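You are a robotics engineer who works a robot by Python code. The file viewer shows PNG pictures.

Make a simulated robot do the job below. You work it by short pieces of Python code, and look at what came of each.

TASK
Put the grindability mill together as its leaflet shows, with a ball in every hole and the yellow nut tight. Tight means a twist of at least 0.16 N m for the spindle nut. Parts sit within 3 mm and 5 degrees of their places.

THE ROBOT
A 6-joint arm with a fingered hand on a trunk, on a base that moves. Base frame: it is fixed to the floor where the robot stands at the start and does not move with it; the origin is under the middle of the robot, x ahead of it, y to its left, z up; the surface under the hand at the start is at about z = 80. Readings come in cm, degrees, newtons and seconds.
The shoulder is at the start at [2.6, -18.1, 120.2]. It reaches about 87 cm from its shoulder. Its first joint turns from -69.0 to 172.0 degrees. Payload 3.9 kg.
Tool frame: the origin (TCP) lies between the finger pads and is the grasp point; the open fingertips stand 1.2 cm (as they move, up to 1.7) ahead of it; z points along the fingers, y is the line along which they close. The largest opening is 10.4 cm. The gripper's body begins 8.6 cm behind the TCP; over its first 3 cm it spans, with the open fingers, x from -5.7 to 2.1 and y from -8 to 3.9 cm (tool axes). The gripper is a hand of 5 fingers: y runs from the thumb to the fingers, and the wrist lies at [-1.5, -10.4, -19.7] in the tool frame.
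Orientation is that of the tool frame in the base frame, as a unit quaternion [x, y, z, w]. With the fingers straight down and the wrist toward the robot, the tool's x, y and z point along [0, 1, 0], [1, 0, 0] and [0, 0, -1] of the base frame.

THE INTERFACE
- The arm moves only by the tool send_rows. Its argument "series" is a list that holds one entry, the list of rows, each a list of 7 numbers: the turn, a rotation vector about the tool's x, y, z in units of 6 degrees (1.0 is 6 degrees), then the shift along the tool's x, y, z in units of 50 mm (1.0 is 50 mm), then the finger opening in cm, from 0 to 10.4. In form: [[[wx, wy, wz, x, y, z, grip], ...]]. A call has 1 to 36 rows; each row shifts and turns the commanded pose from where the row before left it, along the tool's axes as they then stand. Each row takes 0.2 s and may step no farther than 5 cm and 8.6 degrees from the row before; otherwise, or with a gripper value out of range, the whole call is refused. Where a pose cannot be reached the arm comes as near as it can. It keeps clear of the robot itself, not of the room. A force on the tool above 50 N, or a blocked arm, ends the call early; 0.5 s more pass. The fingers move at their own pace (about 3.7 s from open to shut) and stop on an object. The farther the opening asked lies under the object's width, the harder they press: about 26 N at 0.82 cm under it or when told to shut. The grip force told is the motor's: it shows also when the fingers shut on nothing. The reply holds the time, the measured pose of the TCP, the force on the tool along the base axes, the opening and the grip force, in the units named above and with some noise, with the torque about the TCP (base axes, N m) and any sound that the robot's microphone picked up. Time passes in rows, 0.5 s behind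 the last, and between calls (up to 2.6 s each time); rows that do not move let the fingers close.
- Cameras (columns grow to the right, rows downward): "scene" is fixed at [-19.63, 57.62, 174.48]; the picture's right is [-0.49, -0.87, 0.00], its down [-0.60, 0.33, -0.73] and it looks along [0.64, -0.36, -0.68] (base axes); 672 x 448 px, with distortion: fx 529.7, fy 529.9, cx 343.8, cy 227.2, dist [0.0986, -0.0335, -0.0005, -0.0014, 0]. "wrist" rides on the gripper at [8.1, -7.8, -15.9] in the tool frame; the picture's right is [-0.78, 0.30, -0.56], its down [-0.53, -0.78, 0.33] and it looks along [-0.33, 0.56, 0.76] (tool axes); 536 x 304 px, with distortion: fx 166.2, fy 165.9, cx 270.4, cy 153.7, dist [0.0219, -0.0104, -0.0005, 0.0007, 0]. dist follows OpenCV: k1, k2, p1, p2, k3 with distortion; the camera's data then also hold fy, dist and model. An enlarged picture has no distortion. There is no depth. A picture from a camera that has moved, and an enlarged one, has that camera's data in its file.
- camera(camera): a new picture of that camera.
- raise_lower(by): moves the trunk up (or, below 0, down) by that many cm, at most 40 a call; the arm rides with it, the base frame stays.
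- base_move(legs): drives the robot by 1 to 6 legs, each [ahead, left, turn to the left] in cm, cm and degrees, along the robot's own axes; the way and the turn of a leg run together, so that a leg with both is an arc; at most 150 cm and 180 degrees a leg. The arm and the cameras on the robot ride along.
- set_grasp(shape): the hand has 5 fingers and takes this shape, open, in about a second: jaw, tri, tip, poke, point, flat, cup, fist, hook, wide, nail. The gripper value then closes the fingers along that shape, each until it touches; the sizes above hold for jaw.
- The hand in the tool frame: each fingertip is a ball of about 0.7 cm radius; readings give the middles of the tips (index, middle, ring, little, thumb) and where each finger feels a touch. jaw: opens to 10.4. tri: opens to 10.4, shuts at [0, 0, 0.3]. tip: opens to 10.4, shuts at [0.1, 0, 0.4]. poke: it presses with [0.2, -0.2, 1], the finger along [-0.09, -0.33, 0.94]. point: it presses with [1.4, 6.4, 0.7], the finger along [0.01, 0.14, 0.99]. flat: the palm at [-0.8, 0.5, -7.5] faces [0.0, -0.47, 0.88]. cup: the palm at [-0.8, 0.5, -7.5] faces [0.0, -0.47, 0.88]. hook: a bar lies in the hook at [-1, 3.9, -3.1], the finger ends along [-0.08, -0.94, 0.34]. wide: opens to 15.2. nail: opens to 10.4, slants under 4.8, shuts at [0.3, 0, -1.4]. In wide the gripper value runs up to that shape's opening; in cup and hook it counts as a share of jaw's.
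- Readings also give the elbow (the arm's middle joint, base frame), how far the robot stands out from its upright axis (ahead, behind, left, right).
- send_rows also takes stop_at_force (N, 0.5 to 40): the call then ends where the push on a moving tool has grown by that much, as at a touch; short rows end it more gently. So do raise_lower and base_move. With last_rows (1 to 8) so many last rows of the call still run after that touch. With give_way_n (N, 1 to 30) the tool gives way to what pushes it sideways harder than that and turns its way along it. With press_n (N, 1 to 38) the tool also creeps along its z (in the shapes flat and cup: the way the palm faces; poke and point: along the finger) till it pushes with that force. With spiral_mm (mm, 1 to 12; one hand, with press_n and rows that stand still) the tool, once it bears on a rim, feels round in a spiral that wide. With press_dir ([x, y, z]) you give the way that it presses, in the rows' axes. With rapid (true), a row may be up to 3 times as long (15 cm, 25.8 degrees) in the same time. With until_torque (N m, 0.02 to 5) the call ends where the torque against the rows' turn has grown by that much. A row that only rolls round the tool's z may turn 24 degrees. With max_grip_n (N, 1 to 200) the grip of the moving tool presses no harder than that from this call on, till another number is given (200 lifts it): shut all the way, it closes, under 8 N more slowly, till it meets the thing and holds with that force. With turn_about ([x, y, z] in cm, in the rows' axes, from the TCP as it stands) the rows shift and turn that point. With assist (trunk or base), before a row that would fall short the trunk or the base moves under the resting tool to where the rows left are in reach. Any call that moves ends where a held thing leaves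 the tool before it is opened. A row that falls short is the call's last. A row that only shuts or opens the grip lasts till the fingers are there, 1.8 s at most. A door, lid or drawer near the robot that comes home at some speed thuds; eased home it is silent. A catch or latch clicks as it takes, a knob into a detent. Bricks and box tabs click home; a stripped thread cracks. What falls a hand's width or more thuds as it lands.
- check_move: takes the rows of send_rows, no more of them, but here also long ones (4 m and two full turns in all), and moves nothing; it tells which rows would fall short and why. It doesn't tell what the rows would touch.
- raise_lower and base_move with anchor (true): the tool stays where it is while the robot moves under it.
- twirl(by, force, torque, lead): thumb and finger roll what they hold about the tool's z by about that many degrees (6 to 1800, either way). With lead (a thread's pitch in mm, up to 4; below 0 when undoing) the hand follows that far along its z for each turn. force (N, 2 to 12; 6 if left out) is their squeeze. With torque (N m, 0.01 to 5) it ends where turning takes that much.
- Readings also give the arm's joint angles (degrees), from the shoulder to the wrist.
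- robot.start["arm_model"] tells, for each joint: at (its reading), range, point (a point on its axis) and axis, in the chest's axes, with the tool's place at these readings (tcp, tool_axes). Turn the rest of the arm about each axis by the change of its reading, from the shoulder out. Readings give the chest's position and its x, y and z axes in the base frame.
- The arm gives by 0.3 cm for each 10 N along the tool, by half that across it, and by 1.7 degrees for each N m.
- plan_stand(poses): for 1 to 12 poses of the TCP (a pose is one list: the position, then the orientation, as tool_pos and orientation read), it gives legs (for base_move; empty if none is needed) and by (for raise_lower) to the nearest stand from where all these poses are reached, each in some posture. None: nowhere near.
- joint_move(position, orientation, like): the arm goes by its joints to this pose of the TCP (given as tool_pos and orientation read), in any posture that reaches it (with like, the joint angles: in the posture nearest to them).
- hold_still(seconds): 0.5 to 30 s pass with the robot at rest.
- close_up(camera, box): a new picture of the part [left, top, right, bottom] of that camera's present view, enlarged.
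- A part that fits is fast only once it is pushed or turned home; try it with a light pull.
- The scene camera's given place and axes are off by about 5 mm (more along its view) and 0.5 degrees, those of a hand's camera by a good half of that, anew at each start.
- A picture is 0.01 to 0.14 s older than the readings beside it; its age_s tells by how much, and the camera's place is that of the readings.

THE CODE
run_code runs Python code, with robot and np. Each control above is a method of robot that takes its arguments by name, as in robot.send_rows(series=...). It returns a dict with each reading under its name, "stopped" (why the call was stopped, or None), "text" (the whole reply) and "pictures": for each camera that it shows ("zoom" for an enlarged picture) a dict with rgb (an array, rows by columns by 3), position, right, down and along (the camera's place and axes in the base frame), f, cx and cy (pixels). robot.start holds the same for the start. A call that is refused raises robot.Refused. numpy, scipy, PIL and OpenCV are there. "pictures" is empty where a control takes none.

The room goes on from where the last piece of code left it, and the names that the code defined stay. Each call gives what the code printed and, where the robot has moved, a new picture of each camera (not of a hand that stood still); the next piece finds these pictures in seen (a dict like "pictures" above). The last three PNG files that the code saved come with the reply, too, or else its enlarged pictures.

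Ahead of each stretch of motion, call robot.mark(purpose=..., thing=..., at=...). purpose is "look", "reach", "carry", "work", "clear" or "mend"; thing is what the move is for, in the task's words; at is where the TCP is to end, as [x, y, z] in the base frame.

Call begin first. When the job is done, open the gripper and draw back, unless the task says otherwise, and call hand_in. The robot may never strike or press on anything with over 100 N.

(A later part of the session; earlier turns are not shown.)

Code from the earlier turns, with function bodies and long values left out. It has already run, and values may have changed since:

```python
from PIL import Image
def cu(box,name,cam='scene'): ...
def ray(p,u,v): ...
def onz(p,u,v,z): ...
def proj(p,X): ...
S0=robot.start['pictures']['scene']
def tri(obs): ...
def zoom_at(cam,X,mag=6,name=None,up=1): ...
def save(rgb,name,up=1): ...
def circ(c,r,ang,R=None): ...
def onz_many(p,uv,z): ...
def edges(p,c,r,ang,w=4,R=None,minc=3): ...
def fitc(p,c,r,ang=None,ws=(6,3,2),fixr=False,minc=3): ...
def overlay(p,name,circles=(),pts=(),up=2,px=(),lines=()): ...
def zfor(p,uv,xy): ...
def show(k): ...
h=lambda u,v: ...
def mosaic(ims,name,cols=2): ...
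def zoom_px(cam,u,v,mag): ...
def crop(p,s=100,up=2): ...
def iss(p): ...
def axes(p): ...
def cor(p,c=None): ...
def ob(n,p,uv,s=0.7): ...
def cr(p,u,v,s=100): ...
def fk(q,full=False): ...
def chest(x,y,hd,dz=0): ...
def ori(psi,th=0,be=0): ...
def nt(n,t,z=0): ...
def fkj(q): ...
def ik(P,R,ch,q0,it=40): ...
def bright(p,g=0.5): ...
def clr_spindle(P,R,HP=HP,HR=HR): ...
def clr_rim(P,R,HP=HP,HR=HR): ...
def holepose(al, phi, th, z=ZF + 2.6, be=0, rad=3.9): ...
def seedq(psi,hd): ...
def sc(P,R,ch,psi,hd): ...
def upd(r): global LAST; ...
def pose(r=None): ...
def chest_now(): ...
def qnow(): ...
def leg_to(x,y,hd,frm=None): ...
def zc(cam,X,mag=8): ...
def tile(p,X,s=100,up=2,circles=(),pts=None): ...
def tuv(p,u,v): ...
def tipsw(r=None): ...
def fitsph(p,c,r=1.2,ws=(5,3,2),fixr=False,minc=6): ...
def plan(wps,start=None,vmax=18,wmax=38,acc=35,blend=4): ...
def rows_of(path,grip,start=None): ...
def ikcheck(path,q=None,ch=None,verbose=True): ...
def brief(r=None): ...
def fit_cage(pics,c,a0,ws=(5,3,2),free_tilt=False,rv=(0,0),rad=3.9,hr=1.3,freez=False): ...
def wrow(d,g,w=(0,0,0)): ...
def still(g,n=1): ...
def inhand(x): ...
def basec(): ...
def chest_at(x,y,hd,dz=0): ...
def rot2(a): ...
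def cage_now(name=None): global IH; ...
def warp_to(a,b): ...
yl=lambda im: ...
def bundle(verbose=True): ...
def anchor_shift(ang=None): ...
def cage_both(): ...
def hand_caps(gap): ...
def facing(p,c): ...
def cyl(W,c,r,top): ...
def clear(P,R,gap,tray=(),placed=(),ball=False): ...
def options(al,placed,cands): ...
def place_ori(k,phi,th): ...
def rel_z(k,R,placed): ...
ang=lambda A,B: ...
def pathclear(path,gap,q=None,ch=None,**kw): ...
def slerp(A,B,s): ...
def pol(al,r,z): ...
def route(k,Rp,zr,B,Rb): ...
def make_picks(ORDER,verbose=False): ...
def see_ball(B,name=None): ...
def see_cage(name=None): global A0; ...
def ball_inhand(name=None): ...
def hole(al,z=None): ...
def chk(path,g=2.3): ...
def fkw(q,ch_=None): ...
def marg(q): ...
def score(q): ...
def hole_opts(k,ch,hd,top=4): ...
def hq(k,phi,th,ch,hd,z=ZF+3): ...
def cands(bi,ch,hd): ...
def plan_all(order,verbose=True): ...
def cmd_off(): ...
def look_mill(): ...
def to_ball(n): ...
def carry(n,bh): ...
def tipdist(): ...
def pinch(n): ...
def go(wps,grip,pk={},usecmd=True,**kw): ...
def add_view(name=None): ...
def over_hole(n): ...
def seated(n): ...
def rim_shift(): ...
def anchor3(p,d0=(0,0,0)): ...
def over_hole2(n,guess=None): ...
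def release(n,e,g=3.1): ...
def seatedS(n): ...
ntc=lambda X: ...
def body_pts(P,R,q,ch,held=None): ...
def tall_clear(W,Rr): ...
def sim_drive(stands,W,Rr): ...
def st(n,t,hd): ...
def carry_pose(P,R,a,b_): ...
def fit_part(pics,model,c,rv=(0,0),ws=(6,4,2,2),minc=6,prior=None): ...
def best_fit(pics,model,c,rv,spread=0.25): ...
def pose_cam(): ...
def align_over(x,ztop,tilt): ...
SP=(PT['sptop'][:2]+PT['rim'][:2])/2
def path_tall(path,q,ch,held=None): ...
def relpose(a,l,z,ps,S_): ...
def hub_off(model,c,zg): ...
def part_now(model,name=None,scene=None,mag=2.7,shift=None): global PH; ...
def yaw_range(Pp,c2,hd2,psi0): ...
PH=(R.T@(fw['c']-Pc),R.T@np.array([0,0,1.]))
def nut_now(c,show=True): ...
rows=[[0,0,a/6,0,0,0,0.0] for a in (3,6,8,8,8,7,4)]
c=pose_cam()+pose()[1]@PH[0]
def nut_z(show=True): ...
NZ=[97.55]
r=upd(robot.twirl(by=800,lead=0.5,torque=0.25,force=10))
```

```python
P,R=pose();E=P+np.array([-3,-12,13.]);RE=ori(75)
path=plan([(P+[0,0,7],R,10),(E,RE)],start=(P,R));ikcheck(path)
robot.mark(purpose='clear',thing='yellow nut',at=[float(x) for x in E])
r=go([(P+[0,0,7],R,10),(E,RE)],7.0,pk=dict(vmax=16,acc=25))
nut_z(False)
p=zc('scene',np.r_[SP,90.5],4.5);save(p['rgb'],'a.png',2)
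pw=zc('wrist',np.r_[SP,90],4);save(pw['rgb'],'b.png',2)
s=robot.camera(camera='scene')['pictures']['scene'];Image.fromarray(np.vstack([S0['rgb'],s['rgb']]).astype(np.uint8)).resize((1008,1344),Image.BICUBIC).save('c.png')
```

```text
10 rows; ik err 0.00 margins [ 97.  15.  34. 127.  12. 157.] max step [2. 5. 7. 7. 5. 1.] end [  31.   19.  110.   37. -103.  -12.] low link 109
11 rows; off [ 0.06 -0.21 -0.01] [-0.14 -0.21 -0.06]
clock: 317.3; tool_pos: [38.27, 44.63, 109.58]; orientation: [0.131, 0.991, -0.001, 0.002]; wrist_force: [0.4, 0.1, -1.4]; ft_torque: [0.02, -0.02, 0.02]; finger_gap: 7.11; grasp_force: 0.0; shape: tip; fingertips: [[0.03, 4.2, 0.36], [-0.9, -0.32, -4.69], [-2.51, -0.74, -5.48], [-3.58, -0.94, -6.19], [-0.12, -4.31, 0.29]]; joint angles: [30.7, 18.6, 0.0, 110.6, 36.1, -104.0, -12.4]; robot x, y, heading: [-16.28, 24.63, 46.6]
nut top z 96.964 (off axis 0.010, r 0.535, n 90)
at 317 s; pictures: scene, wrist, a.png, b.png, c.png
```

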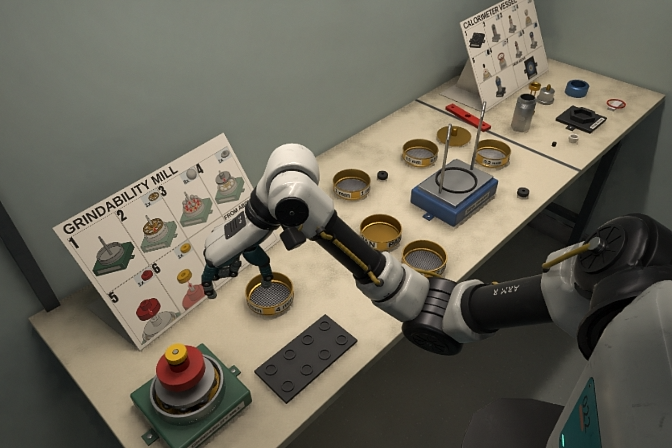

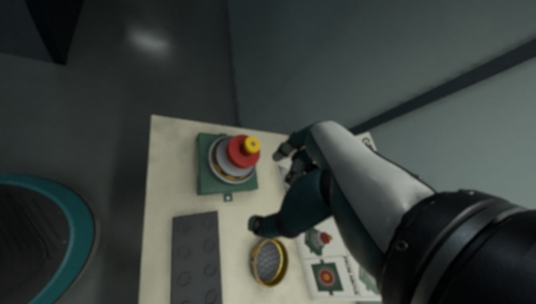

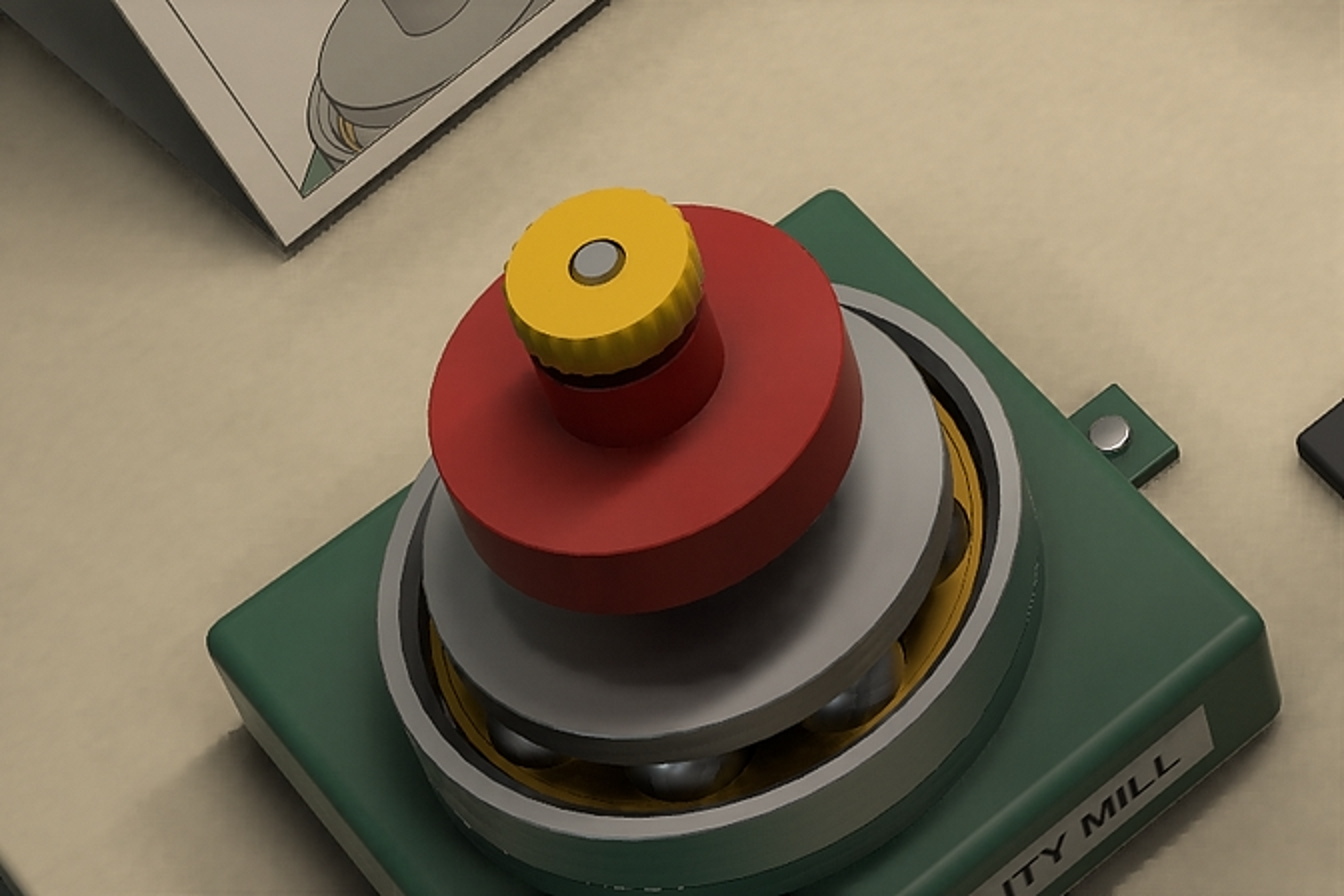

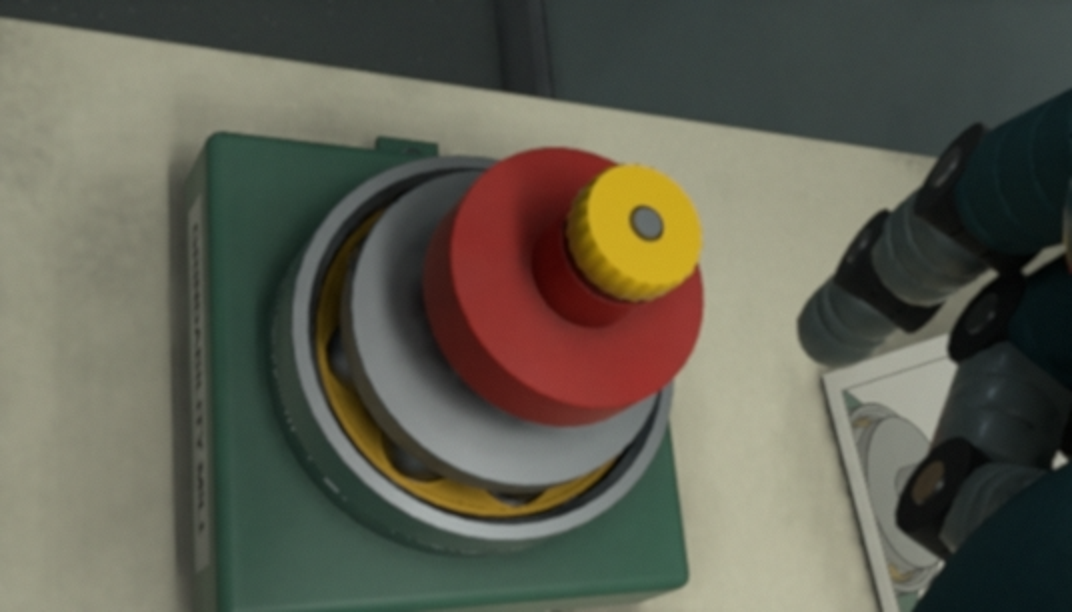

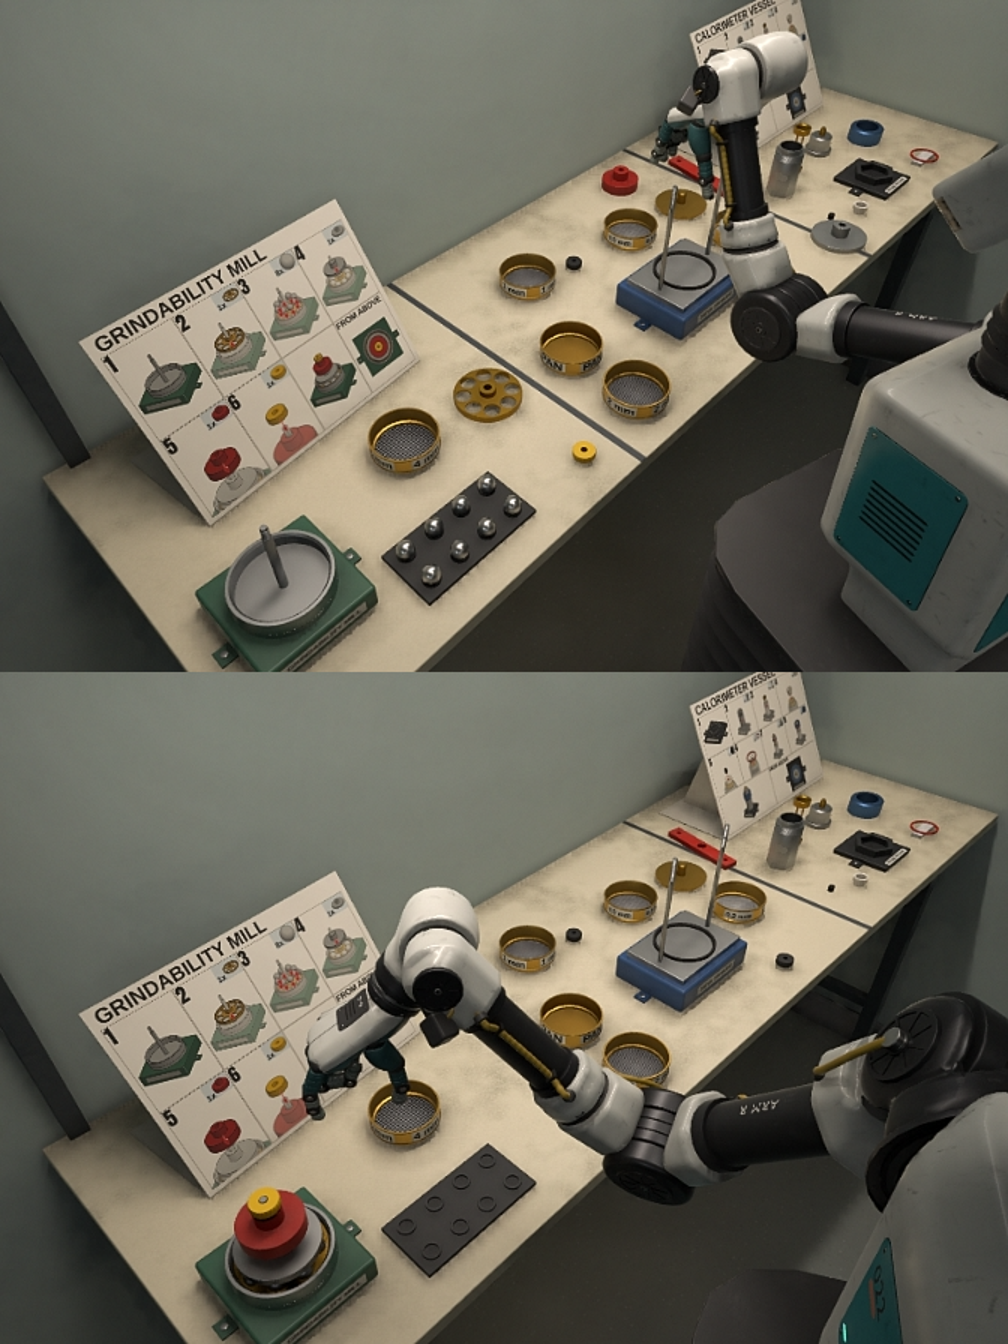

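```python
z=robot.close_up(camera='scene',box=[150,225,255,295])['pictures']['zoom'];save(z['rgb'],'a.png',1.5)
z=robot.close_up(camera='wrist',box=[275,215,385,300])['pictures']['zoom'];save(z['rgb'],'b.png',2)
```

```text
at 317 s; pictures: a.png, b.png
```

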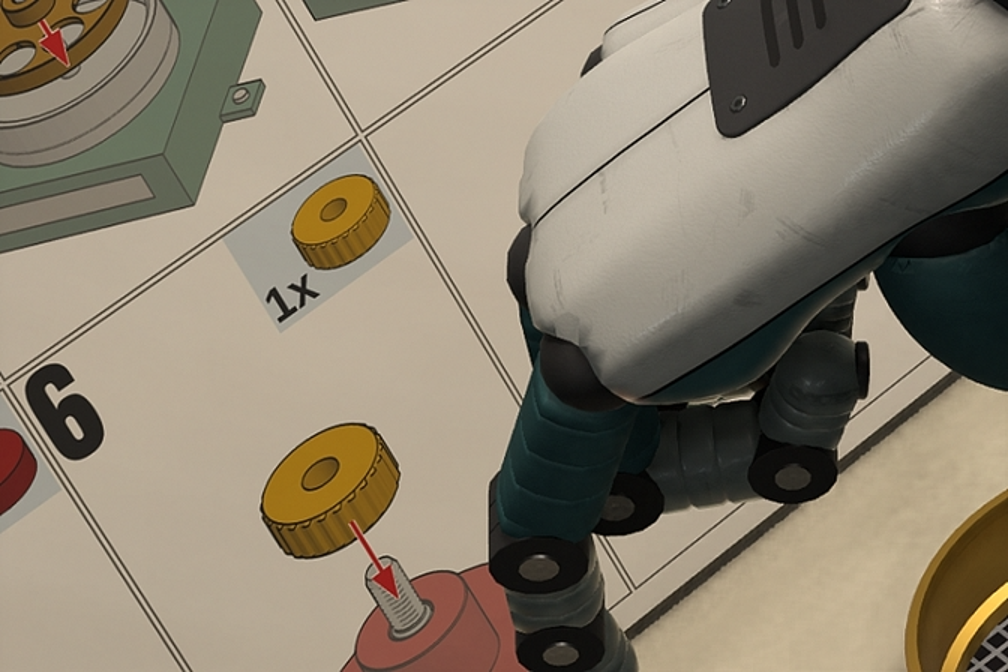

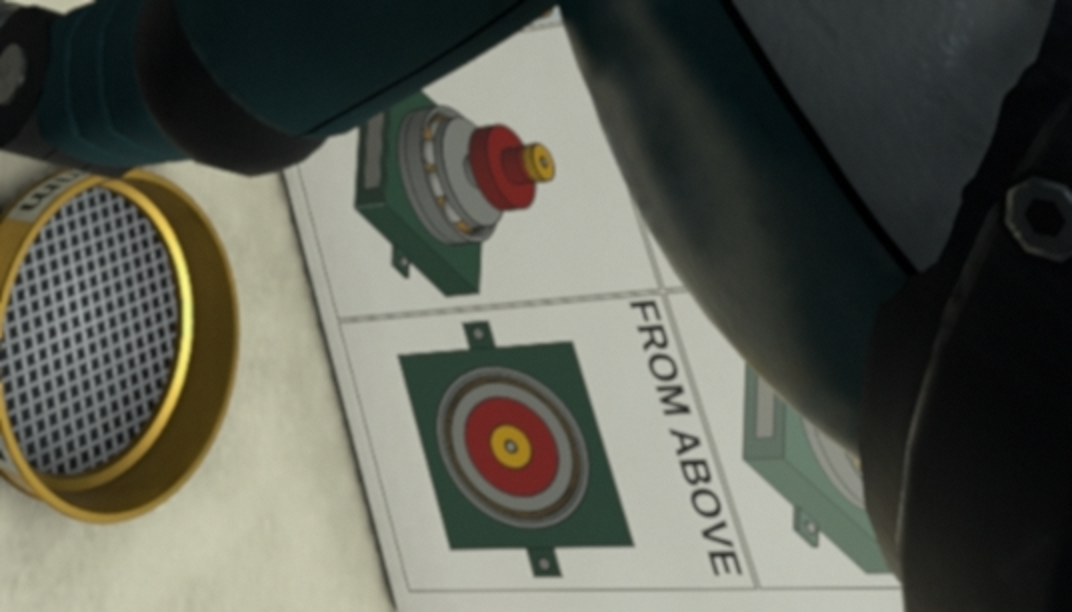

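Request:
hand_in()

```text
Handed in.
```

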